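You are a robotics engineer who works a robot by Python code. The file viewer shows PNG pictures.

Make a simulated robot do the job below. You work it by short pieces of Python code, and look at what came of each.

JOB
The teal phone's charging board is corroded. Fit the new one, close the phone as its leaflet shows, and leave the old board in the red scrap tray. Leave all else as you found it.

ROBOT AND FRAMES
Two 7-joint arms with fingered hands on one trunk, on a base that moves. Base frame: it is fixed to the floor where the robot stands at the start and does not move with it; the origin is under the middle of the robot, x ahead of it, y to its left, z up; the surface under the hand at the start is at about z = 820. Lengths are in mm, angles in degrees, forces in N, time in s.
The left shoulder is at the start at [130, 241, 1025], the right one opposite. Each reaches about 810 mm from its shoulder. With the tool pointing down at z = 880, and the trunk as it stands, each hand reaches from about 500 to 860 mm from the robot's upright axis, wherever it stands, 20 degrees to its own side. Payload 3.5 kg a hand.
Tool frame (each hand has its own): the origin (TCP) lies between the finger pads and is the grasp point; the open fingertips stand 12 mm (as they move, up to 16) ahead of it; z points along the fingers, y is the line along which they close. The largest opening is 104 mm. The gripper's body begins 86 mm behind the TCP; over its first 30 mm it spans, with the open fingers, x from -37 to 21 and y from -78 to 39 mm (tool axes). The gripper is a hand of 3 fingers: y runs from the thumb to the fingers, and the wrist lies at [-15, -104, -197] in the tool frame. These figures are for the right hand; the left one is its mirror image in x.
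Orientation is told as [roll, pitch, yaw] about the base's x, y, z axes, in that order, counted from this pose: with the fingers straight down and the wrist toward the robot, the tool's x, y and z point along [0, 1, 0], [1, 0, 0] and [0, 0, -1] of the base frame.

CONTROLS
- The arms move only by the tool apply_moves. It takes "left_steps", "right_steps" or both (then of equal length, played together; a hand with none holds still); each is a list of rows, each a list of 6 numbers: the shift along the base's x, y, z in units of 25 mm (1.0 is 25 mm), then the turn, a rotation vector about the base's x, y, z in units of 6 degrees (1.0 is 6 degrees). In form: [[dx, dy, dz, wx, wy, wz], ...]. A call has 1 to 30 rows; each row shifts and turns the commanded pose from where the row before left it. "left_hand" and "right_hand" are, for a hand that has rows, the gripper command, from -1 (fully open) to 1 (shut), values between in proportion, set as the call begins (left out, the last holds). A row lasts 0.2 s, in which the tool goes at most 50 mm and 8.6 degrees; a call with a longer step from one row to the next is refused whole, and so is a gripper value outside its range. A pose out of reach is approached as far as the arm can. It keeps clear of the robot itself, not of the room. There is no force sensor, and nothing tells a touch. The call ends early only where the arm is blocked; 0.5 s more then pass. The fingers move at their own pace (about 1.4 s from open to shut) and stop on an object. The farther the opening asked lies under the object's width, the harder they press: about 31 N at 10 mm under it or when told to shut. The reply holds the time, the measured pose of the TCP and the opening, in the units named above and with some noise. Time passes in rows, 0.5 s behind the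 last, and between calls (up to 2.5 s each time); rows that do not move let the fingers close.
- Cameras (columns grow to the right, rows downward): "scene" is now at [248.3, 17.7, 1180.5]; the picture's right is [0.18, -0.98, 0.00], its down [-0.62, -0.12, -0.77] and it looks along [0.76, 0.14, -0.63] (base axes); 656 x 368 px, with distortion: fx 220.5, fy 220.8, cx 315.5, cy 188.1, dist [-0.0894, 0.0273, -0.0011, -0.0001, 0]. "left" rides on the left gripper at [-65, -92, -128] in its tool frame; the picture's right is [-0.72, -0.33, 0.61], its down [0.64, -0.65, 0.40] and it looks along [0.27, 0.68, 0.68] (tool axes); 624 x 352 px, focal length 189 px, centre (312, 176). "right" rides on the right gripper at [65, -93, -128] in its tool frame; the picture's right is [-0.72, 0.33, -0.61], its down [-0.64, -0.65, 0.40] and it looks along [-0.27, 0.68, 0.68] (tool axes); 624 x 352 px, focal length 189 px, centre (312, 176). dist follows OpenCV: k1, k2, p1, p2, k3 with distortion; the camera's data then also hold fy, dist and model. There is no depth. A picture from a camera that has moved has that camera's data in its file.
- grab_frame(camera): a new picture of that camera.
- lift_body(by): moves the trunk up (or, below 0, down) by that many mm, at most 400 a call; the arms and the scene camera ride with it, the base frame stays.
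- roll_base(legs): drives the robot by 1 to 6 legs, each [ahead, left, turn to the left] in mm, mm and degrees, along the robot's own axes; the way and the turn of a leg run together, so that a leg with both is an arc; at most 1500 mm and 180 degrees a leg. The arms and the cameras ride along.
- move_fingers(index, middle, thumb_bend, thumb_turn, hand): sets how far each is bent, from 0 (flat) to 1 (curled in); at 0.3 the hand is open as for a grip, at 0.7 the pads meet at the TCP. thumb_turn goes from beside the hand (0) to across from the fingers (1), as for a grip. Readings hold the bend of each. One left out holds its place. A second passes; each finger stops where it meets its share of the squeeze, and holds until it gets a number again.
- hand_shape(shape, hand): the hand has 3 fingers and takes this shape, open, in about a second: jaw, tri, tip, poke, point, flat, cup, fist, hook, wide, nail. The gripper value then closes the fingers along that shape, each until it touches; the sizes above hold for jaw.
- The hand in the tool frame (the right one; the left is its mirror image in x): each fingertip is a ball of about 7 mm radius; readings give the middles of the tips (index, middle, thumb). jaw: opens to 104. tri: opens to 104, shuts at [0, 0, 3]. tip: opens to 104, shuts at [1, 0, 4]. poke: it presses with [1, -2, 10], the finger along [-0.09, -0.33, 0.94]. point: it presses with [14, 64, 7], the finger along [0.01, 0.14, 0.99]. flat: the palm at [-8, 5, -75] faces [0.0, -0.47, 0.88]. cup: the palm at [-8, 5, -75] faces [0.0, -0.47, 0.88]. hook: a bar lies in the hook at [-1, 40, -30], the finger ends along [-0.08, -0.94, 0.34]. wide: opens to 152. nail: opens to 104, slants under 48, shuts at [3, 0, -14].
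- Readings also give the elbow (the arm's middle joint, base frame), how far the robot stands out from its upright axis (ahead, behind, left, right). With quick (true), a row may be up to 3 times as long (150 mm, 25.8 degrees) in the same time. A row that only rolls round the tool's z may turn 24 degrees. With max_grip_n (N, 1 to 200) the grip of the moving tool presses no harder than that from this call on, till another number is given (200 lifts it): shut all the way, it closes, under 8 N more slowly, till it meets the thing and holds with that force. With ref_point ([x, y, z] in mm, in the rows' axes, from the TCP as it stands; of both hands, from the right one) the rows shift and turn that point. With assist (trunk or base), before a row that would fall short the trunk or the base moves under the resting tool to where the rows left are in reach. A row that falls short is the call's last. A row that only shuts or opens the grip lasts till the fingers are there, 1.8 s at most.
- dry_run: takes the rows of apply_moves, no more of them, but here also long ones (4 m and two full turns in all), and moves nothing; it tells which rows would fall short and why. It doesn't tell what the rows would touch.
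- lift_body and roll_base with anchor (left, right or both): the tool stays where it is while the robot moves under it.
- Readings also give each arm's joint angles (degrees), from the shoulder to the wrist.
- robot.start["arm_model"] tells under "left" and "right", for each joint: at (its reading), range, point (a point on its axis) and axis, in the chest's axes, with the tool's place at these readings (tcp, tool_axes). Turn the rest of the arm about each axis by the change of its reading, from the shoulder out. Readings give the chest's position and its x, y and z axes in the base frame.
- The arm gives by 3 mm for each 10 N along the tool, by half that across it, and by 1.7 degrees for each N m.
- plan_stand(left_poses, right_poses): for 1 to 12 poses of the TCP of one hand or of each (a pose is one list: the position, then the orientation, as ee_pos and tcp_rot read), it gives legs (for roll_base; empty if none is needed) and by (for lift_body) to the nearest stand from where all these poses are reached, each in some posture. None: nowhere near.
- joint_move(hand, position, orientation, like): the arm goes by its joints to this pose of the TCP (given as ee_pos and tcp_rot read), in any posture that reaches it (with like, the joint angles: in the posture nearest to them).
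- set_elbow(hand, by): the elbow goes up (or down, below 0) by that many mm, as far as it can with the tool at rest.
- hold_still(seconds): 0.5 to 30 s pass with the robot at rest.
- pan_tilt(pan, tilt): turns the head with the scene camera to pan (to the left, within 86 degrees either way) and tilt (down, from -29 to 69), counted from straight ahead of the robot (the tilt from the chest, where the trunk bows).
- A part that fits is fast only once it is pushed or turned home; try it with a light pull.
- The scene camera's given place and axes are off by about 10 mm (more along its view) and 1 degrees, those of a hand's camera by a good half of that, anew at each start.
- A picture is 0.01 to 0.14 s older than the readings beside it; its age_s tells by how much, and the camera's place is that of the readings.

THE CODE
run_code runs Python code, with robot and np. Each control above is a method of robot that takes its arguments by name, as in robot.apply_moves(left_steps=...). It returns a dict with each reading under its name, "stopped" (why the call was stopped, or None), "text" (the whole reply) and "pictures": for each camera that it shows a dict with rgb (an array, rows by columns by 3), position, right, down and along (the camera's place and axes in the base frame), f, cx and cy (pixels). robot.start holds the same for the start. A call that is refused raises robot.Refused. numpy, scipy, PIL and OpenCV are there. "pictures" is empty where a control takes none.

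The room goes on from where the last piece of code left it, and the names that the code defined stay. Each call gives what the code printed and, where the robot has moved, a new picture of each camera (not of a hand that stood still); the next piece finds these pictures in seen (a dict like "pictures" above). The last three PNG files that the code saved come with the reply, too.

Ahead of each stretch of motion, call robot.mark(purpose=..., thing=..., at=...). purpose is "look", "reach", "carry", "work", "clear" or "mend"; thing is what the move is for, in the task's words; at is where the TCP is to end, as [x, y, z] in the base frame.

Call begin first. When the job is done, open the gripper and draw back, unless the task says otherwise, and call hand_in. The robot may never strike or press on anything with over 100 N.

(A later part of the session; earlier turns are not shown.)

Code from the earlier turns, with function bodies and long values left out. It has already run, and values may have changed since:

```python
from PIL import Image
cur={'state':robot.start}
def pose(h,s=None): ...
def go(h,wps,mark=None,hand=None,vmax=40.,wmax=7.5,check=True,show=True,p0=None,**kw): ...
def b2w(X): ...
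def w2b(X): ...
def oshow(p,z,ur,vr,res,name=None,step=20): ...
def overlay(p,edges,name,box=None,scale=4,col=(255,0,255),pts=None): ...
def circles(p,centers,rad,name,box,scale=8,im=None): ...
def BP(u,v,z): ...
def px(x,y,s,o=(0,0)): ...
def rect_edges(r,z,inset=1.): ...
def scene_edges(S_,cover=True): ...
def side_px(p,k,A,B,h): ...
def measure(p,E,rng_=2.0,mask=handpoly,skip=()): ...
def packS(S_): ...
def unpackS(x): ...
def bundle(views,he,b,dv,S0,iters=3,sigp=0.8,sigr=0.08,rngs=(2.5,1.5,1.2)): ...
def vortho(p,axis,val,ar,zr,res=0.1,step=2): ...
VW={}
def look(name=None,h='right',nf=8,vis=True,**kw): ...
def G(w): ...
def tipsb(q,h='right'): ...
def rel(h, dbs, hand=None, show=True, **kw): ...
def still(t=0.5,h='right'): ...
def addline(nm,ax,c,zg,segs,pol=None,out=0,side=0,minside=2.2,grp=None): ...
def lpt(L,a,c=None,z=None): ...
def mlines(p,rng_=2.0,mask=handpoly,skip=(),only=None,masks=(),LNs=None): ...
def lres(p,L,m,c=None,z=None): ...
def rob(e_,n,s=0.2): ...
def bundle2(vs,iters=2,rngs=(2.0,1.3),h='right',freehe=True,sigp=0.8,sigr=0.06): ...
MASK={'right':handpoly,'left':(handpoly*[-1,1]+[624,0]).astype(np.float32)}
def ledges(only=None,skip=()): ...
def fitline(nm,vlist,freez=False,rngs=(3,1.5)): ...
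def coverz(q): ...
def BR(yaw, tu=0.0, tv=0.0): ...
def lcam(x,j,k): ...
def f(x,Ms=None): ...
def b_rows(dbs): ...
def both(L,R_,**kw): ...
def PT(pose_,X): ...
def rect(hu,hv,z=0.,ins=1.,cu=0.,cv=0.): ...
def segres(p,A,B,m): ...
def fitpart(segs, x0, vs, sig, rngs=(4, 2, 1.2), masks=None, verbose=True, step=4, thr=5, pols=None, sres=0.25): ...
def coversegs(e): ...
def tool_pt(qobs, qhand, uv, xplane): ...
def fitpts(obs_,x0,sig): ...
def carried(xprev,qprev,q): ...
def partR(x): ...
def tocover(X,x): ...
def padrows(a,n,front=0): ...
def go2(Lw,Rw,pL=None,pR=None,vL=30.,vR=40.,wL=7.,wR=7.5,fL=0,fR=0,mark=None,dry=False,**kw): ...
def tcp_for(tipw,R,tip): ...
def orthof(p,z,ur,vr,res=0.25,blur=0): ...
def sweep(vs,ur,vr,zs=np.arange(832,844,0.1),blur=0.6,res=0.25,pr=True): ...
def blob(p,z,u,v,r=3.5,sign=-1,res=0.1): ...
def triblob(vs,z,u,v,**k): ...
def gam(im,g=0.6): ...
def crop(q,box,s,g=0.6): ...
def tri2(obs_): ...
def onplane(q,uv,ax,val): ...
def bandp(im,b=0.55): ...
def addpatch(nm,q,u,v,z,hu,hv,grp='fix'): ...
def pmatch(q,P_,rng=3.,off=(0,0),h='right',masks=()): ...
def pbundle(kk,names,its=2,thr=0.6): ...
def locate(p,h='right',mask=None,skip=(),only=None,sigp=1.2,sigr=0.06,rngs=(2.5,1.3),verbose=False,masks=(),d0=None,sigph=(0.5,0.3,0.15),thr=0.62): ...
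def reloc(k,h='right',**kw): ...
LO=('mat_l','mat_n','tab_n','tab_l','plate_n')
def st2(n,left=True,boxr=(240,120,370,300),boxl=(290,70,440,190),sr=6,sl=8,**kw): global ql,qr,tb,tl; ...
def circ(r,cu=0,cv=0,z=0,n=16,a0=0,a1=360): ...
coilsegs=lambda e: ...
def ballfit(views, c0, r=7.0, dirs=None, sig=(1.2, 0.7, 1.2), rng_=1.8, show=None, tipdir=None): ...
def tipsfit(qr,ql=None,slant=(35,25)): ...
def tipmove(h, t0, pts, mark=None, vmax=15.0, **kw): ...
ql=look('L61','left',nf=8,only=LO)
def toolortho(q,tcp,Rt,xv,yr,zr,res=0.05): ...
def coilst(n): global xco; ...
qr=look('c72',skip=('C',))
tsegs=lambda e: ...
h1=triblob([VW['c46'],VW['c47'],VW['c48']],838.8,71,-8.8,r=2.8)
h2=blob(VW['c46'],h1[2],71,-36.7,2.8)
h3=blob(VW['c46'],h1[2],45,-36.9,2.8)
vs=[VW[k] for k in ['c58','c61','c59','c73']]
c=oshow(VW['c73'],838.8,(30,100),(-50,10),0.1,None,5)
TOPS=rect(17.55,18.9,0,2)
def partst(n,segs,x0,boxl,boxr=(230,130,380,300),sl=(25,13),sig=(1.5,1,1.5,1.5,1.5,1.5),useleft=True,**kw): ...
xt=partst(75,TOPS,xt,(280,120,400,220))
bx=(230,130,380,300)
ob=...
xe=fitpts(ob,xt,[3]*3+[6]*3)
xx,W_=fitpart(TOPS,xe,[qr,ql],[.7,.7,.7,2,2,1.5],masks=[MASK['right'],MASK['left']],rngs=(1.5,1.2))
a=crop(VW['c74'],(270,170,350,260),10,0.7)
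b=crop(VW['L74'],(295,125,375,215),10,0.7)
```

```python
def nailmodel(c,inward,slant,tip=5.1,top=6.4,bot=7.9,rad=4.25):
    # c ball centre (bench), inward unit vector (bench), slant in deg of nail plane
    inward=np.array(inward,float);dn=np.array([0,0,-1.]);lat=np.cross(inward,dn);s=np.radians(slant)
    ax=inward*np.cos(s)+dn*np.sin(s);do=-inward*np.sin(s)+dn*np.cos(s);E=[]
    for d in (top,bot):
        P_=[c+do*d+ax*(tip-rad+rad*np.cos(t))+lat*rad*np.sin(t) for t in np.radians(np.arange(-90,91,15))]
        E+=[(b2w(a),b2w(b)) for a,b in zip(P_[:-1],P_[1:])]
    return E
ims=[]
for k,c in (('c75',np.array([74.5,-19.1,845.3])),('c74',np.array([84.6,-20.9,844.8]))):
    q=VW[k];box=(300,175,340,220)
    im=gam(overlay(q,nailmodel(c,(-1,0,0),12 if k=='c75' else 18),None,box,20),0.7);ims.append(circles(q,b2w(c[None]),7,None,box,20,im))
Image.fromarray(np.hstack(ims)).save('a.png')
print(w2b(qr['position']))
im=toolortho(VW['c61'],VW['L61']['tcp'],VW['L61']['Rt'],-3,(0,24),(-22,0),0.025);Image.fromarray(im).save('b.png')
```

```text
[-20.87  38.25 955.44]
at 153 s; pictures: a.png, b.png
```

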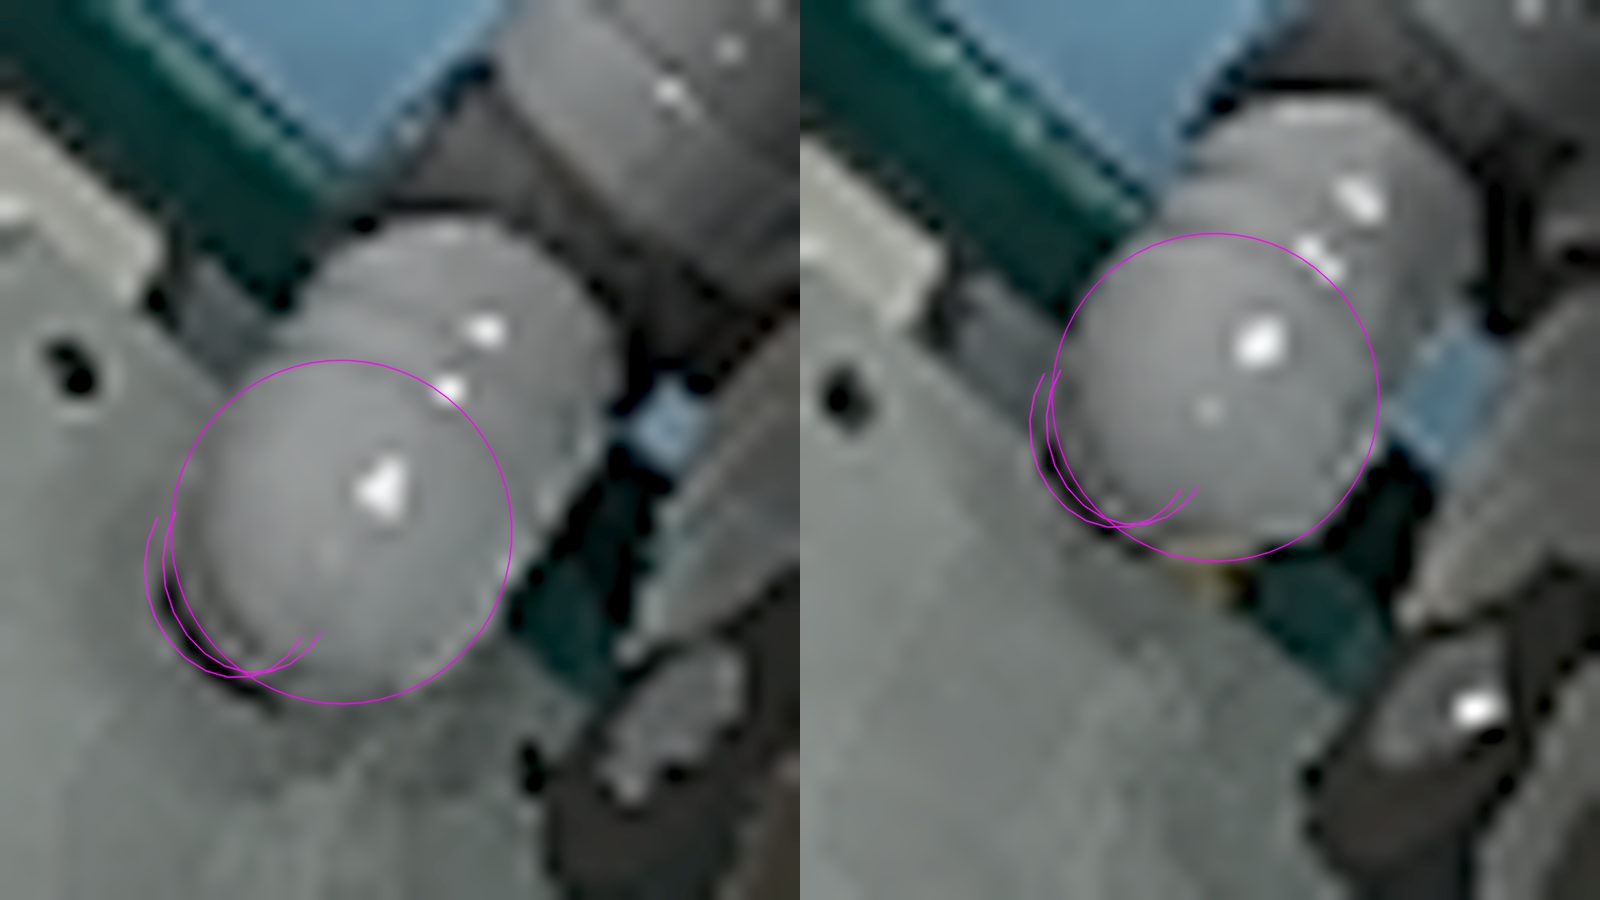

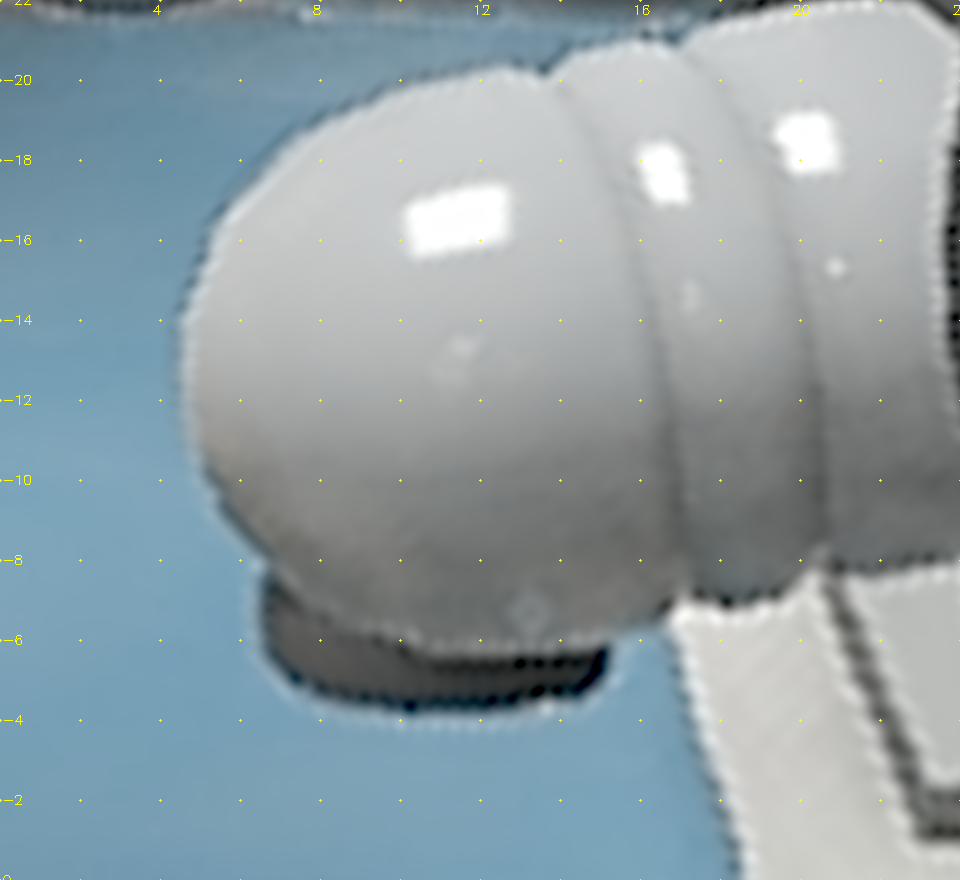

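```python
import inspect
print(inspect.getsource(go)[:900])
qr=look('c76');ql=look('L76','left',nf=12,only=LO)
Image.fromarray(gam(np.asarray(qr['rgb']).astype(np.uint8),0.8)).resize((1248,704),Image.LANCZOS).save('a.png')
Image.fromarray(crop(qr,(230,130,380,300),6,0.8)).save('r.png')
Image.fromarray(gam(np.asarray(ql['rgb']).astype(np.uint8),0.8)).resize((1248,704),Image.LANCZOS).save('l.png')
print(cur['state'])
```

```text
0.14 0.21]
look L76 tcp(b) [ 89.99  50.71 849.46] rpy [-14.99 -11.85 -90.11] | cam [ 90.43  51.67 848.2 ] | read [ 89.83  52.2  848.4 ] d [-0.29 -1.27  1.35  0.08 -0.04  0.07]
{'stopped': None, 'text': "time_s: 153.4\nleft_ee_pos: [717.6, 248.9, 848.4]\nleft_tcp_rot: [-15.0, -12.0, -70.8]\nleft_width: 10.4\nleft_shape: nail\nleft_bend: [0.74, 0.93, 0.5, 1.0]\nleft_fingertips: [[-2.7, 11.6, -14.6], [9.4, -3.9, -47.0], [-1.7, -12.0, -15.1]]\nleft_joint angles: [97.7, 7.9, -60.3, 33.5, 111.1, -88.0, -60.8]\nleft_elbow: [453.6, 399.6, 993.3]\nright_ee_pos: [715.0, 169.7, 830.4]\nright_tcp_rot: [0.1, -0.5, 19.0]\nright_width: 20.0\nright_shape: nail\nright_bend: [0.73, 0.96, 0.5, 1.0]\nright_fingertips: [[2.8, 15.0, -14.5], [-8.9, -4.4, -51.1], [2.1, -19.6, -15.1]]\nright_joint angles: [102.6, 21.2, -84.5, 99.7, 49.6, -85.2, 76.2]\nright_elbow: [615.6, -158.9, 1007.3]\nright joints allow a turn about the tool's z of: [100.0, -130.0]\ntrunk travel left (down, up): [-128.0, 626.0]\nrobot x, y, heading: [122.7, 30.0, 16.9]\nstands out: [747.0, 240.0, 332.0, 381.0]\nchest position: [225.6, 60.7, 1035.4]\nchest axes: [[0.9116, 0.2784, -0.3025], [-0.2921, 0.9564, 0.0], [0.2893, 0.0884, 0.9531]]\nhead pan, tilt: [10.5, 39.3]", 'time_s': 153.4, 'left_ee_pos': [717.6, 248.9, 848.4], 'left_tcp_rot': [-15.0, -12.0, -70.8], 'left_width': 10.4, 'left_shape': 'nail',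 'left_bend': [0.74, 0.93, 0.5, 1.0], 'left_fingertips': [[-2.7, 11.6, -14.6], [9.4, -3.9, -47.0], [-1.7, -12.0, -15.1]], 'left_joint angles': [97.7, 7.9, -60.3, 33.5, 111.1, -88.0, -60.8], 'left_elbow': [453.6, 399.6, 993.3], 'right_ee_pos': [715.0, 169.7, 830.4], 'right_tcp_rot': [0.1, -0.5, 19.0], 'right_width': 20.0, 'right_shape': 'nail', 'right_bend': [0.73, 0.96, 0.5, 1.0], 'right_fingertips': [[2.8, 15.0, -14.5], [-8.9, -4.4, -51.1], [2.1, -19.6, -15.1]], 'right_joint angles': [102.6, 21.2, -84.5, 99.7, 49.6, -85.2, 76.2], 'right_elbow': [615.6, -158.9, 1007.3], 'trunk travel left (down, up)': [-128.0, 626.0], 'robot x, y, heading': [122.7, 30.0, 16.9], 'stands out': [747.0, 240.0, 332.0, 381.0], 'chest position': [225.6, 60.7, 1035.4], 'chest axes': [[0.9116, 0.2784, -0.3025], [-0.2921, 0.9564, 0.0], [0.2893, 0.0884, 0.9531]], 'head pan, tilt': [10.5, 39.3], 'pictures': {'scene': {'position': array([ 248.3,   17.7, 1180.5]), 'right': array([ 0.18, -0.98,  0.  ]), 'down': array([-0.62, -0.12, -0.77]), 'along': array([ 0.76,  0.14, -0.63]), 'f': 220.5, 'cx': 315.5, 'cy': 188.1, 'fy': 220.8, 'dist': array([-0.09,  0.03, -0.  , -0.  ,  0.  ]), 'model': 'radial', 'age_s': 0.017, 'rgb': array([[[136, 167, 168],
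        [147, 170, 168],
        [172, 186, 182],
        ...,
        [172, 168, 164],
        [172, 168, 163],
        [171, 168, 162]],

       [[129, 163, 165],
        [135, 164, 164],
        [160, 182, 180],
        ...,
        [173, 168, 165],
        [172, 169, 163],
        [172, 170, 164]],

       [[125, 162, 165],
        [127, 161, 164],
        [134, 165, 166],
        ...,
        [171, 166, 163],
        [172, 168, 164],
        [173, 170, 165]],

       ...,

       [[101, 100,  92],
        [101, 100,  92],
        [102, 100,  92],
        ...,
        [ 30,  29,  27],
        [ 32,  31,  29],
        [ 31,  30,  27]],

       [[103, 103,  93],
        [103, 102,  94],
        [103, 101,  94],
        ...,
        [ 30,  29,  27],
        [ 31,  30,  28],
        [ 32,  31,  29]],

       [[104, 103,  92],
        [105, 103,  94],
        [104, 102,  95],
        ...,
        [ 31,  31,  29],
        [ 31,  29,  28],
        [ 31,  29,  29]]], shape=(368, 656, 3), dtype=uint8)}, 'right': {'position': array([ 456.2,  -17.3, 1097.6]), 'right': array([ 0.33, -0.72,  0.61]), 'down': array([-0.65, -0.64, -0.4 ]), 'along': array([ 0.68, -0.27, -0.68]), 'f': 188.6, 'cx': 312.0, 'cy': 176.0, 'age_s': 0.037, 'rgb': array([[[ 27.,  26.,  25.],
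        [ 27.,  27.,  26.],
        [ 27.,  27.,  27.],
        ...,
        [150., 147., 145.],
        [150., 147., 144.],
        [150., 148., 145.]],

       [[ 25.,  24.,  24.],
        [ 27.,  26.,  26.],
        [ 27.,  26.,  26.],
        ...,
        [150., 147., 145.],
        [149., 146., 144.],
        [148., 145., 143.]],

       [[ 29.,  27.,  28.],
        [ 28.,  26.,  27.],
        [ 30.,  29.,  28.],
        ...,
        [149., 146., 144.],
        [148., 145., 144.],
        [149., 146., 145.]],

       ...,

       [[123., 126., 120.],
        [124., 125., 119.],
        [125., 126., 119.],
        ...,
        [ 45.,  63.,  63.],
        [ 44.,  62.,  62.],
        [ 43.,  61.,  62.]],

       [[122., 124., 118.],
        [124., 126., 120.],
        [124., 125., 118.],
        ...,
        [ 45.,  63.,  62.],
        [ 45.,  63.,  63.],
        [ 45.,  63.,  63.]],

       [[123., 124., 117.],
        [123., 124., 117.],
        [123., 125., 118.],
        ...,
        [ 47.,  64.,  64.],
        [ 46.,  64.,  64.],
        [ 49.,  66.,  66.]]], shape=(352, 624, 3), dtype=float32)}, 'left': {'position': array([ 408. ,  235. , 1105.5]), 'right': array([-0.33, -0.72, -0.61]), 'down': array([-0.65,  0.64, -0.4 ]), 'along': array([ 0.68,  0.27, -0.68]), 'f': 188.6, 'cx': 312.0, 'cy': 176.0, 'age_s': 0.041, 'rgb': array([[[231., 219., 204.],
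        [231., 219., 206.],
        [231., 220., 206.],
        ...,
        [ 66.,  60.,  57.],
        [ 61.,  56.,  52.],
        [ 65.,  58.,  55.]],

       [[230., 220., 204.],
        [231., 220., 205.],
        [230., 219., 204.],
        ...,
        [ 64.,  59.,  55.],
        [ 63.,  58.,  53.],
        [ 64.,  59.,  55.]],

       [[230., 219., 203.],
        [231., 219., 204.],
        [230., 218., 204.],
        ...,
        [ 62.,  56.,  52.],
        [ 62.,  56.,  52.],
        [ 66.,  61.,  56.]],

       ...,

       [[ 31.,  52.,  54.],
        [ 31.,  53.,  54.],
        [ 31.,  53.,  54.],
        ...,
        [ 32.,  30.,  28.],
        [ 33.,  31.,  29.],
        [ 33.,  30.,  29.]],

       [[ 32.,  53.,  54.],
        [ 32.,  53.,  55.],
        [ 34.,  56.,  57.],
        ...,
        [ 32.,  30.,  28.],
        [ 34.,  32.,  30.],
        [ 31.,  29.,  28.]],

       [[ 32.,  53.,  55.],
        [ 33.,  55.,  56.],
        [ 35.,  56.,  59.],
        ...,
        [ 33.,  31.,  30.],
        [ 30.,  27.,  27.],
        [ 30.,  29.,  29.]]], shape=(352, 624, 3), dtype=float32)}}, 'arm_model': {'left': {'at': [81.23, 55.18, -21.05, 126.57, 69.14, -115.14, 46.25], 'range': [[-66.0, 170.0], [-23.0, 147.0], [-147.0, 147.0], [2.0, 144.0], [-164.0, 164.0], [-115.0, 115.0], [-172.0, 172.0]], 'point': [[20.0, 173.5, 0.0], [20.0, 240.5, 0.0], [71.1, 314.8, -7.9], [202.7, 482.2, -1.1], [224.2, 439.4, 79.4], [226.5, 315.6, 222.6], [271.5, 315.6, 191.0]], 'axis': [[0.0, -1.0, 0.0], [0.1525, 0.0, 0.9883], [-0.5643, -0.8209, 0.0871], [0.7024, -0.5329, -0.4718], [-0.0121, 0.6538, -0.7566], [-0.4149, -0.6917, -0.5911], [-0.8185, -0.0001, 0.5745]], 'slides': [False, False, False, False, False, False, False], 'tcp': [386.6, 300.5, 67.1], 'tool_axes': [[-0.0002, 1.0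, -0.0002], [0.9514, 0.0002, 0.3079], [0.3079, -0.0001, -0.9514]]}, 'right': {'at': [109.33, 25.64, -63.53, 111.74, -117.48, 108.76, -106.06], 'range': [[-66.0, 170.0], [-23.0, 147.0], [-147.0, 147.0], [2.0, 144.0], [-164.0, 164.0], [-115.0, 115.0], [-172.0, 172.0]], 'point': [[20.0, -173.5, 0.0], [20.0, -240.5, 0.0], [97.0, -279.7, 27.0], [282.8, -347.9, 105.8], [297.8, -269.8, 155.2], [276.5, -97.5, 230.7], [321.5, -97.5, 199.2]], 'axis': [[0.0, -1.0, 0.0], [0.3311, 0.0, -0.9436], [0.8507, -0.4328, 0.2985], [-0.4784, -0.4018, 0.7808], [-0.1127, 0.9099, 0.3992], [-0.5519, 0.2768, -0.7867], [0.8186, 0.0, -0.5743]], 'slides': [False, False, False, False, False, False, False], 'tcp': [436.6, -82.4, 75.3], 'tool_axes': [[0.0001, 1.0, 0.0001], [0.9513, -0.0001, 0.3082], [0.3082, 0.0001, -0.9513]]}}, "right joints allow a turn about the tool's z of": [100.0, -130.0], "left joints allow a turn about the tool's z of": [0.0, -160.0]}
at 153 s; pictures: a.png, r.png, l.png
```

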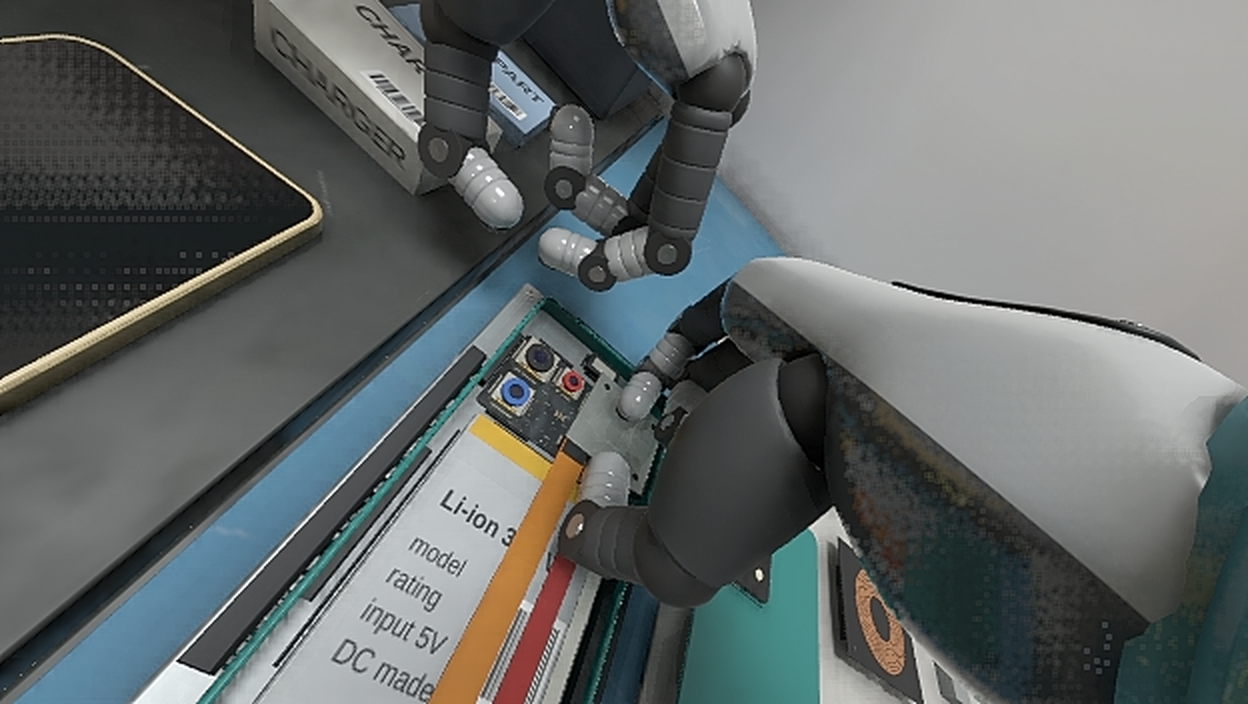

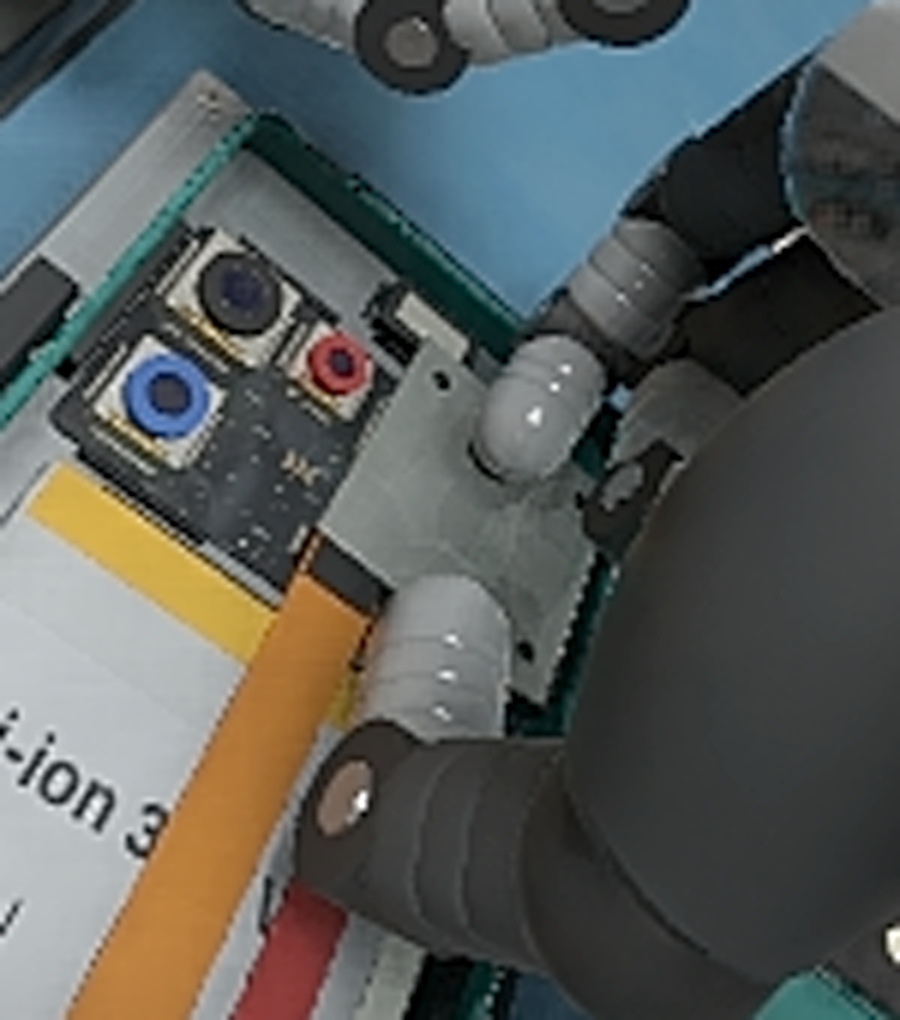

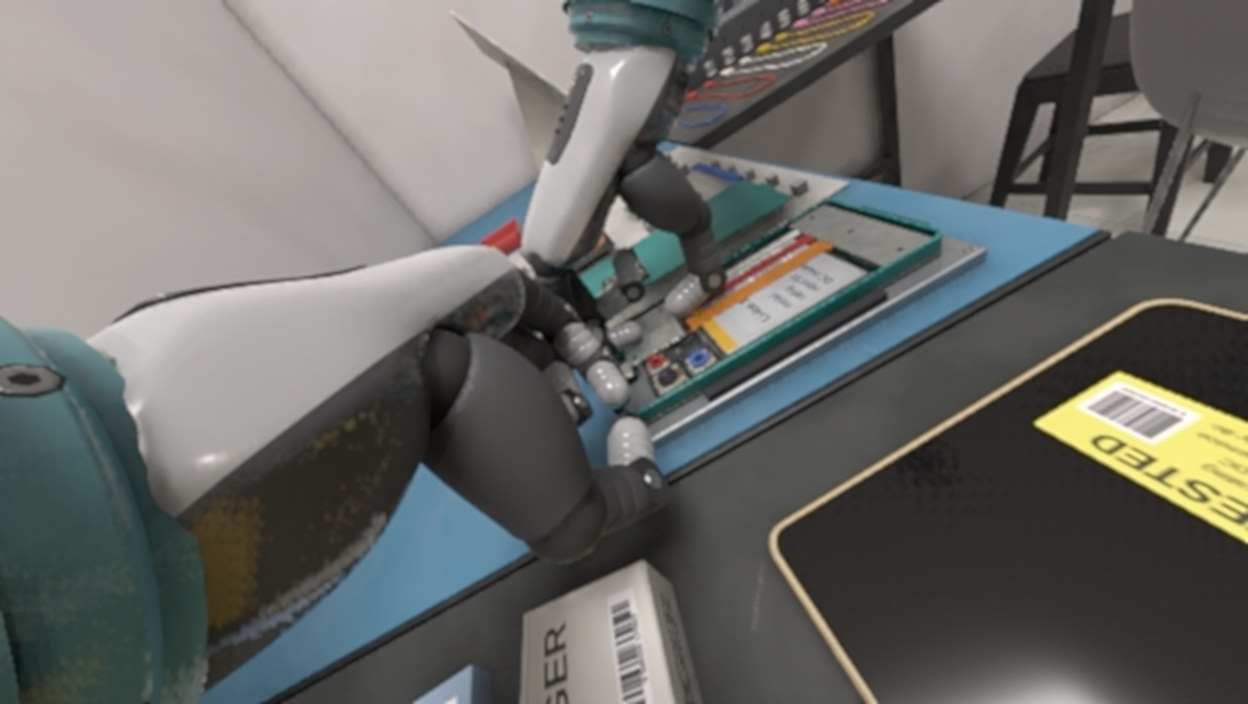

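```python
s=cur['state']
def prs(h='right'):
    s=cur['state'];print('t',s['time_s'],w2b(s[h+'_ee_pos']),s[h+'_tcp_rot'],'w',s[h+'_width'],s[h+'_fingertips'],s[h+'_bend'])
tb=tipsb(qr);print(tb)
idx=b2w(tb[0])-qr['tcp']
robot.mark(purpose='mend',thing='top plate (slide it clear of the rim)',at=[float(a) for a in b2w(np.array([42,-21.6,831.5]))])
r=rel('right',[(0,0,0.3,0,3,0),(-3,0,0,0,0,0),(-5,0,0),(-6,0,0),(-4,0,0)],ref_point=[float(a) for a in idx])
xt2=partst(77,TOPS,xt+np.array([-9,0,0,0,0,0]),(290,130,400,220),sig=(8,2,1.5,1.5,1.5,4))
```

```text
[[ 75.77 -18.86 845.24]
 [ 56.01 -30.33 881.72]
 [ 41.16 -19.38 845.56]]
t 154.8 stop None [ 43.47 -23.55 831.2 ] [0.0, 2.3, 19.0] w 20.6 [[1.7, 17.8, -14.4], [-8.8, -4.7, -47.7], [1.2, -17.9, -15.0]]
   lines 87 patches ['scrFL', 'tph_fr', 'tph_fl', 'blue', 'red', 'dark', 'pcb'] ph [-0.11 -0.12 -0.06] sd [0.16 0.14 0.09]
look c77 tcp(b) [ 42.56 -23.4  831.15] rpy [-0.06  2.49 -0.29] | cam [ 43.15 -22.8  831.24] | read [ 43.47 -23.55 831.2 ] d [-0.34 -0.43 -0.16 -0.1  -0.01 -0.07]
R tips [[61.0, -21.8, 844.8], [25.3, -22.1, 846.9]] w 20.6 [0.72, 0.93, 0.5, 1.0]
   lines 106 patches ['scrNL', 'tph_fr', 'tph_nr', 'blue', 'dark', 'pcb', 'holeL', 'holeM'] ph [ 0.16 -0.54  0.01] sd [0.16 0.14 0.22]
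look L77 tcp(b) [ 90.31  50.71 849.24] rpy [-15.01 -11.85 -90.08] | cam [ 90.71  51.67 847.99] | read [ 90.06  52.23 848.2 ] d [-0.29 -1.29  1.34  0.07 -0.03  0.09]
L tip [ 91.5  42.4 866.1] [-2.7, 11.6, -14.6]
balls [[60.1, -21.5, 844.2], [24.9, -21.7, 846.8]] [[60.3, -21.6, 843.9], [25.2, -22.0, 846.5]]
part [ 54.96 -22.18 837.64  -3.65  -0.05  -2.03]
at 156 s; pictures: scene, right, r.png, l.png
```

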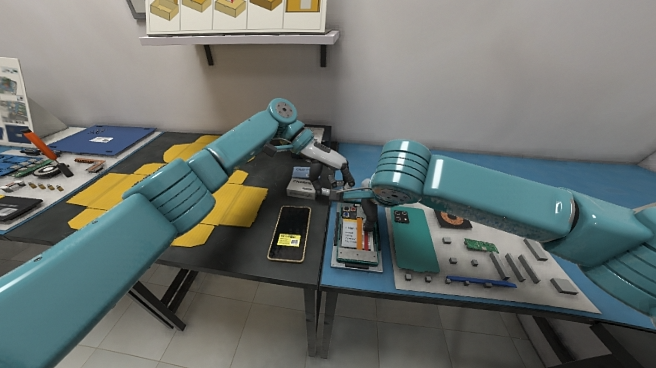

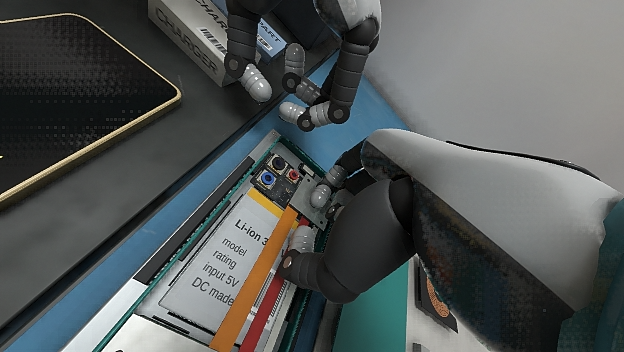

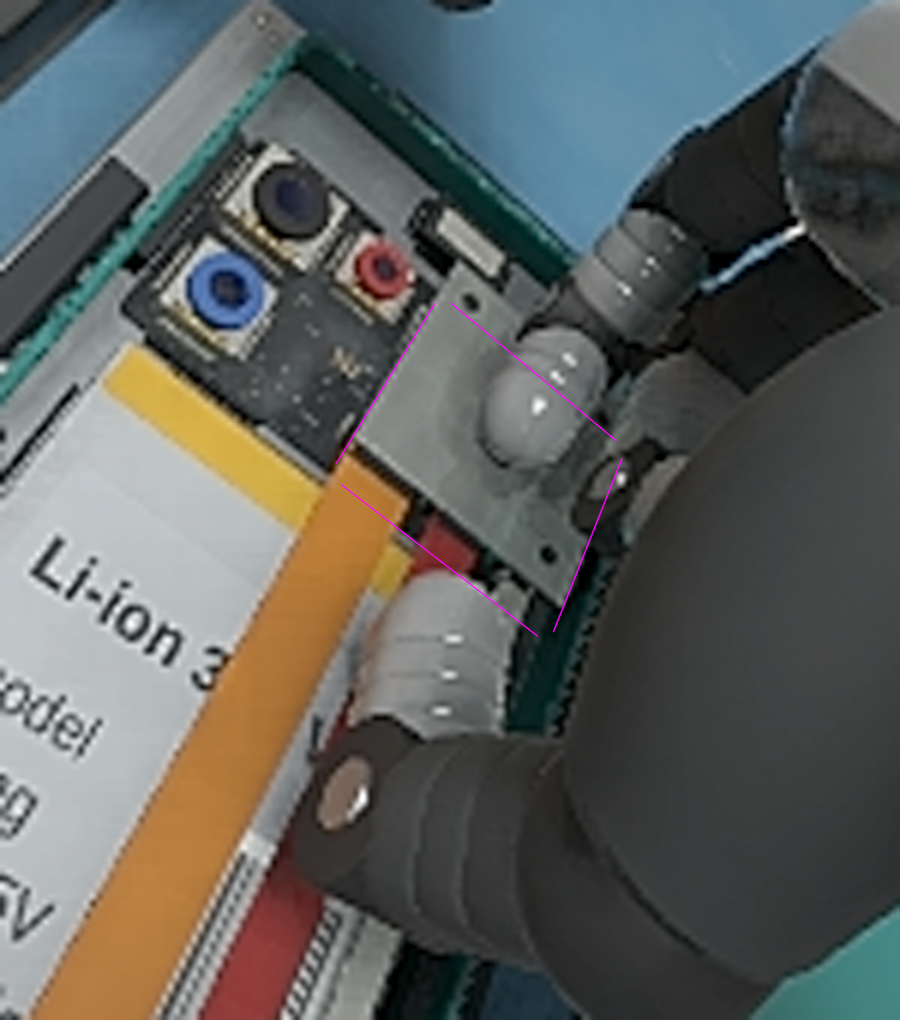

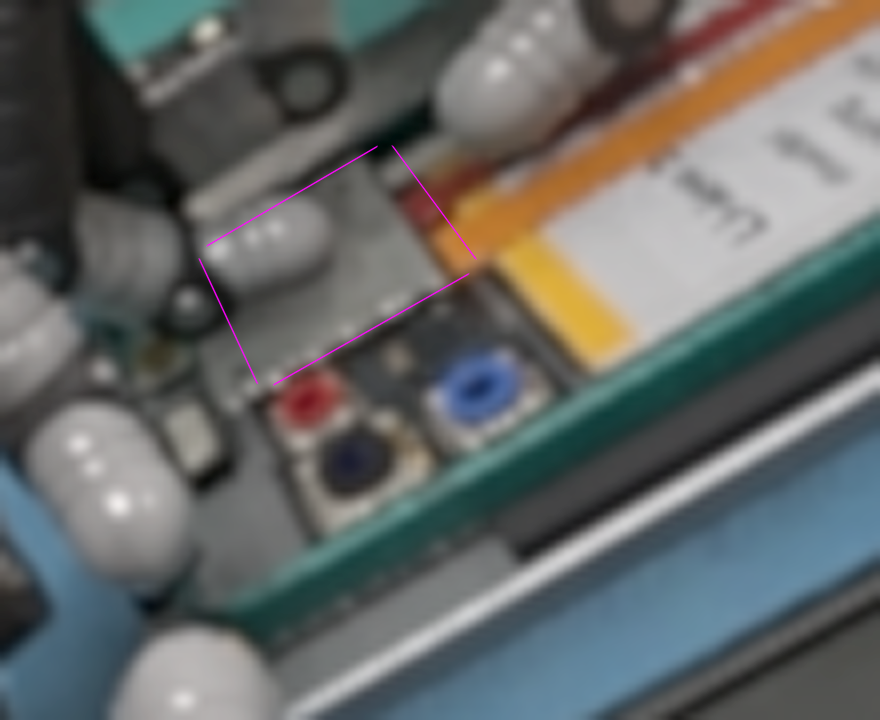

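```python
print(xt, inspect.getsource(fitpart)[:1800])
xt2,W_=fitpart(TOPS,np.array([59.5,-22.2,838.4,0,0,-1]),[qr,ql],(2,1,1.5,2,2,2),masks=[MASK['right'],MASK['left']],rngs=(3,2,1.2),verbose=False);print(xt2)
boxr=(270,150,370,250);boxl=(290,130,400,220)
Image.fromarray(gam(overlay(qr,W_,None,boxr,9),0.8)).save('r.png')
Image.fromarray(gam(overlay(ql,W_,None,boxl,8),0.8)).save('l.png')
oshow(qr,838.4,(25,100),(-50,40),0.1,'a.png',10);
```

```text
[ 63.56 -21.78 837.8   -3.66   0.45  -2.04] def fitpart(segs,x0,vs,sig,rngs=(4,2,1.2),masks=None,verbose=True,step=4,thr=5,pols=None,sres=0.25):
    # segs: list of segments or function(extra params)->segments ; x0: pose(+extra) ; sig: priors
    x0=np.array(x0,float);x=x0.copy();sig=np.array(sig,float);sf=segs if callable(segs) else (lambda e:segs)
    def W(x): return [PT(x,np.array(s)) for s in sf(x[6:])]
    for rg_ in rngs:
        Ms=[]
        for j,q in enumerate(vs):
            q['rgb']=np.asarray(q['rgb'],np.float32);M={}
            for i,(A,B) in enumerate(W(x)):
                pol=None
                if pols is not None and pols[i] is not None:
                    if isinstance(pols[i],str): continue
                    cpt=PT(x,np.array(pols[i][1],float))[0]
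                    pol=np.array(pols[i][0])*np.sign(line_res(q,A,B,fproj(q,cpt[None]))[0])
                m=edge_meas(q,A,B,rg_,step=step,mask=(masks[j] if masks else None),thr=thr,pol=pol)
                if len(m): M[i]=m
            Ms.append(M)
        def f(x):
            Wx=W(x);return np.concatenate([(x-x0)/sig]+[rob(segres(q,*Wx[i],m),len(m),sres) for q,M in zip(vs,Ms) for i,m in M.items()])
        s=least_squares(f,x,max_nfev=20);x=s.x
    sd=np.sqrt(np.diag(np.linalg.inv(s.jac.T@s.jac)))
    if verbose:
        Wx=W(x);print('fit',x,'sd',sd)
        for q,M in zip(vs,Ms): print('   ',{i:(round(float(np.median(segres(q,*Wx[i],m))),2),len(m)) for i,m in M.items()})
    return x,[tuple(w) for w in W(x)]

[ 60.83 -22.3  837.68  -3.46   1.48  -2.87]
at 156 s; pictures: r.png, l.png, a.png
```

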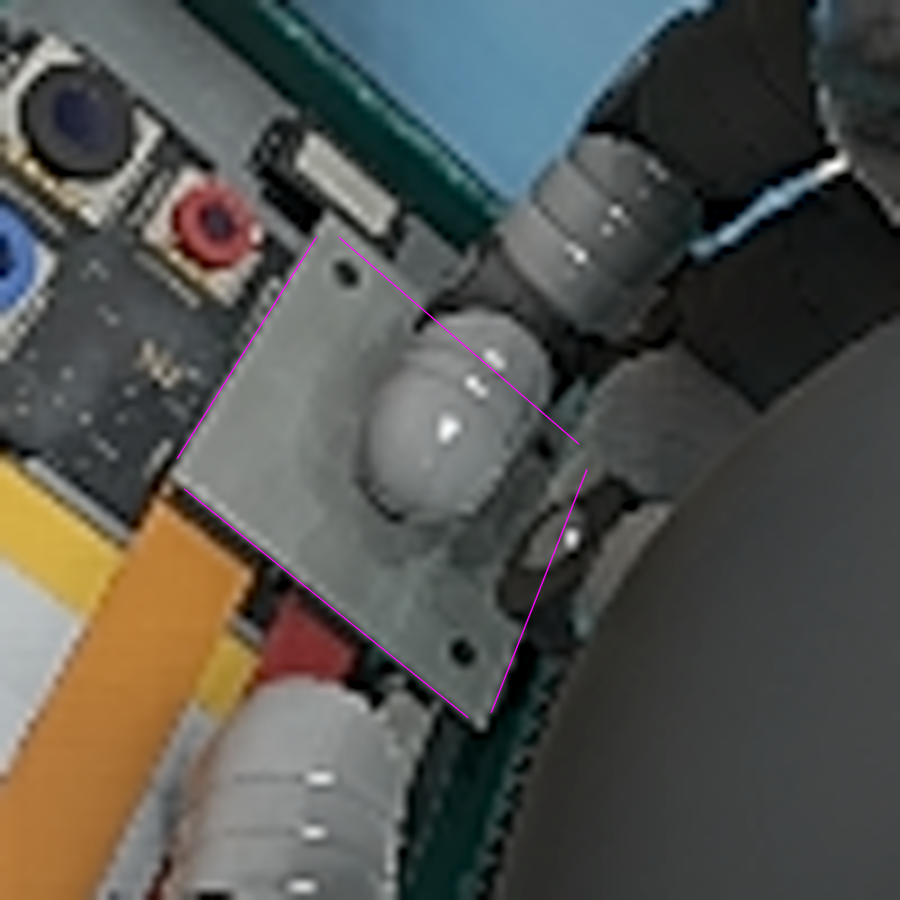

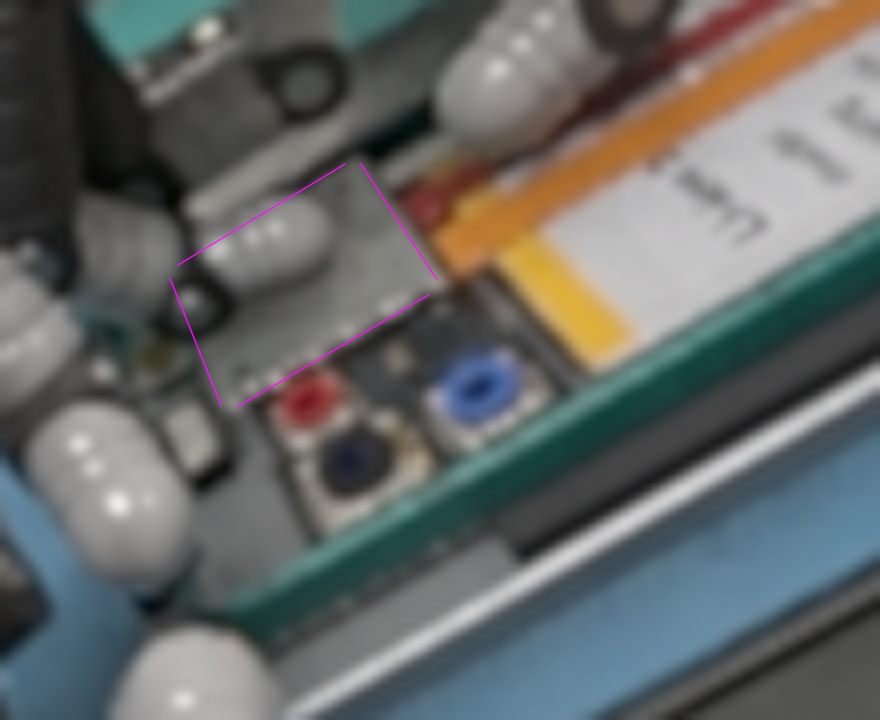

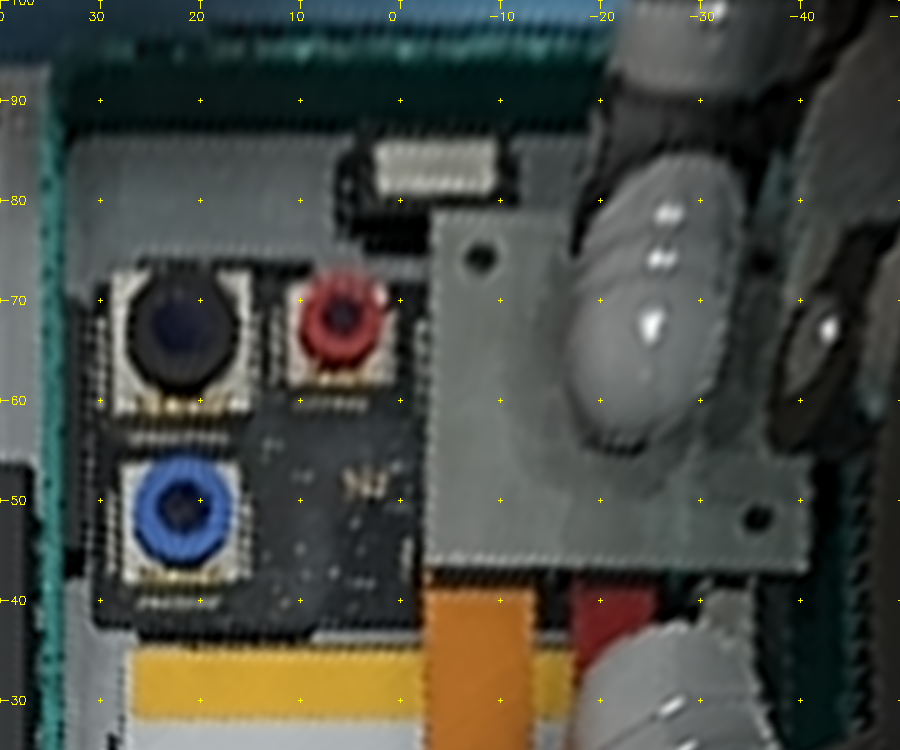

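```python
print(list(VW.keys()))
ims=[oshow(VW[k],837.4,(28,92),(-48,12),0.13,None,10) for k in ['c61','c73','c74','c75','c76','c77'] if k in VW]
ims=[gam(i,0.8) for i in ims]
while len(ims)<6: ims.append(ims[-1]*0)
Image.fromarray(np.vstack([np.hstack(ims[:3]),np.hstack(ims[3:6])])).save('a.png')
```

```text
['R6b', 'c1', 'c1b', 'c2', 'c2b', 'c3', 'c3b', 'c4', 'c5', 'c6', 'c7', 'c8', 'c9', 'c10', 'c11', 'l1', 'c12', 'l2', 'l3', 'c13', 'c14', 'c15', 'c16', 'l4', 'c17', 'l5', 'c18', 'c19', 'c20', 'l6', 'c21', 'l7', 'c22', 'l8', 'c23', 'l9', 'c24', 'l10', 'c25', 'c26', 'c27', 'c28', 'c29', 'c30', 'c31', 'c32', 'c33', 'c34', 'c35', 'c36', 'c37', 'l11', 'c40', 'l12', 'c41', 'l13', 'c42', 'l14', 'c43', 'l15', 'c44', 'l16', 'c45', 'l17', 'c46', 'c47', 'l18', 'c48', 'l19', 'c49', 'l20', 'c50', 'L50', 'c51', 'L51', 'c52', 'L52', 'c53', 'L53', 'c54', 'L54', 'c55', 'L55', 'c56', 'L56', 'c57', 'L57', 'c58', 'L58', 'c59', 'L59', 'c60', 'L60', 'c61', 'L61', 'c62', 'L62', 'c63', 'L63', 'c64', 'L64', 'c65', 'L65', 'c66', 'L66', 'c67', 'L67', 'c68', 'L68', 'c69', 'L69', 'c70', 'L70', 'c71', 'c72', 'c73', 'L73', 'c74', 'L74', 'c75', 'L75', 'c76', 'L76', 'c77', 'L77']
at 156 s; pictures: a.png
```

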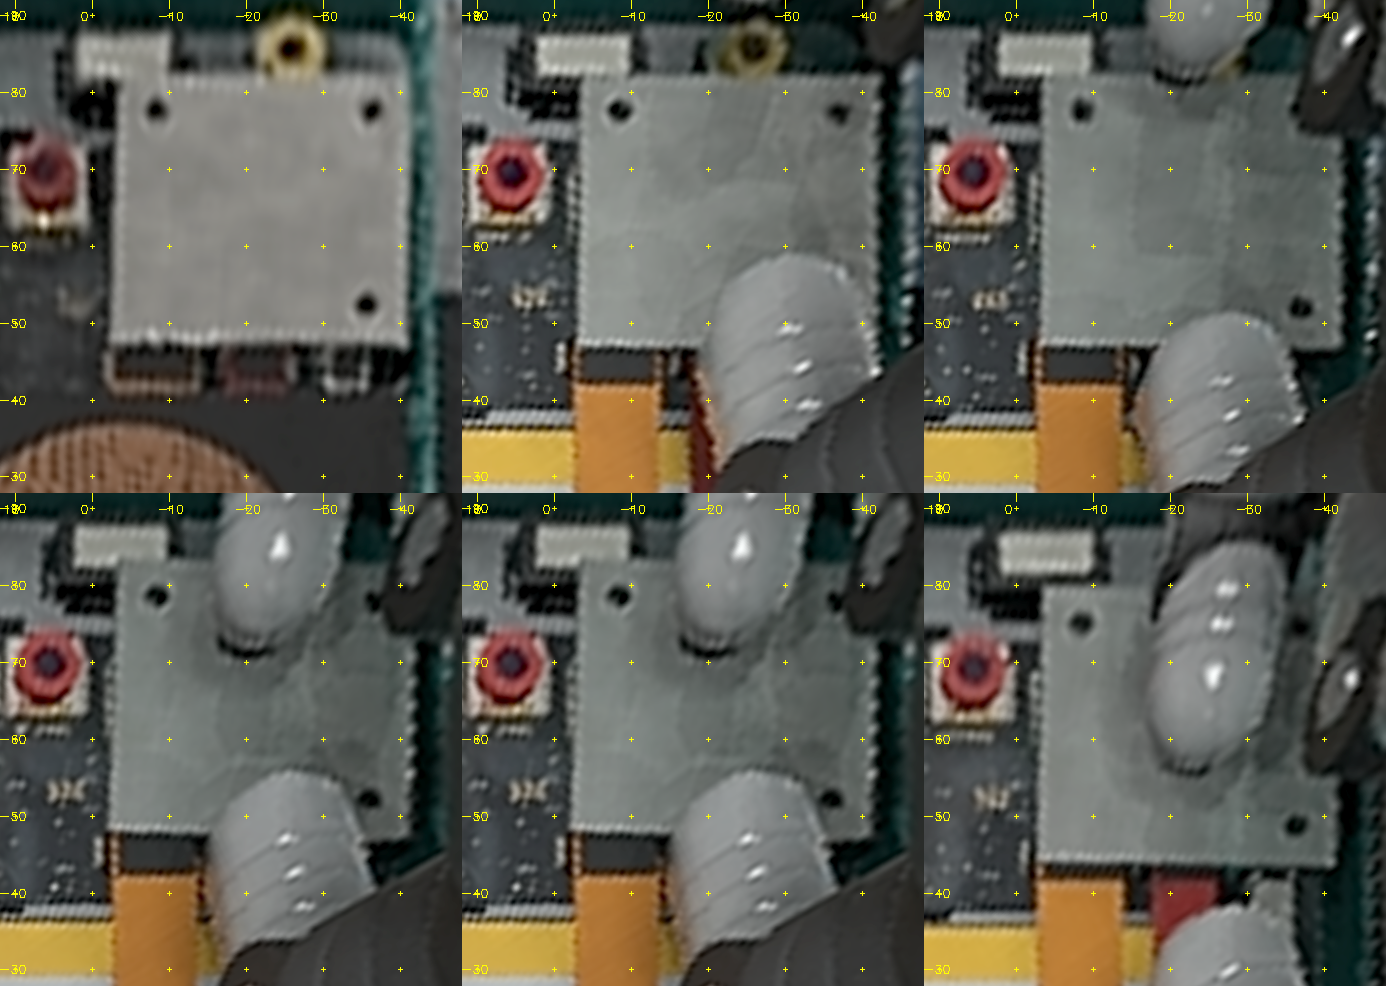

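```python
p0=pose('right');print(w2b(p0[0]))
r=go('right',[(BP(44,-23,836.5),BR(0,-2)),(BP(60.4,-17.8,836.0),BR(0,-2))],mark=('reach','top plate'),vmax=10) if False else None
robot.mark(purpose='reach',thing='top plate',at=[float(a) for a in BP(60,-18.3,834.5)])
rel('right',[(0.5,0,5.5)],show=False)
r=rel('right',[(5,1.5,0.5),(8,2.5,0),(3.5,1.0,-1.0)],hand=G(32))
xt2=partst(78,TOPS,xt2*np.array([1,1,1,0,0,0.4])+np.array([0,0,0.6,0,0,0]),(290,130,400,220),sig=(2,1,1,1.5,1.5,2))
```

```text
[ 43.47 -23.55 831.2 ]
t 157.1 stop None [ 59.97 -17.24 835.8 ] [0.0, 2.4, 19.0] w 31.5 [[2.6, 22.8, -14.2], [-8.8, -4.7, -47.7], [2.0, -23.8, -15.6]]
   lines 81 patches ['scrFL', 'tph_fr', 'tph_fl', 'blue', 'red', 'dark', 'pcb'] ph [-0.12 -0.17 -0.06] sd [0.18 0.11 0.09]
look c78 tcp(b) [ 59.9  -17.45 836.47] rpy [-0.11  2.63 -0.33] | cam [ 60.29 -17.75 835.18] | read [ 59.97 -17.24 835.8 ] d [-0.42  0.28  1.3  -0.02  0.01 -0.05]
R tips [[83.3, -15.0, 849.6], [36.9, -15.3, 853.1]] w 31.5 [0.7, 0.93, 0.5, 1.0]
   lines 110 patches ['scrNL', 'scrNR', 'tph_fr', 'tph_nr', 'blue', 'dark', 'holeL', 'holeM'] ph [ 0.12 -0.59 -0.  ] sd [0.16 0.14 0.22]
look L78 tcp(b) [ 90.43  50.79 849.28] rpy [-15.01 -11.83 -90.1 ] | cam [ 90.85  51.75 847.87] | read [ 90.18  52.29 848.1 ] d [-0.26 -1.28  1.5   0.08 -0.03  0.07]
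L tip [ 91.6  42.5 866.1] [-2.7, 11.6, -14.6]
balls [[81.8, -15.4, 849.7], [36.3, -15.7, 854.0]] [[81.7, -15.4, 849.9], [36.5, -15.5, 853.8]]
part [ 60.69 -21.66 838.72  -2.28   2.38  -1.29]
at 157 s; pictures: scene, right, r.png, l.png
```

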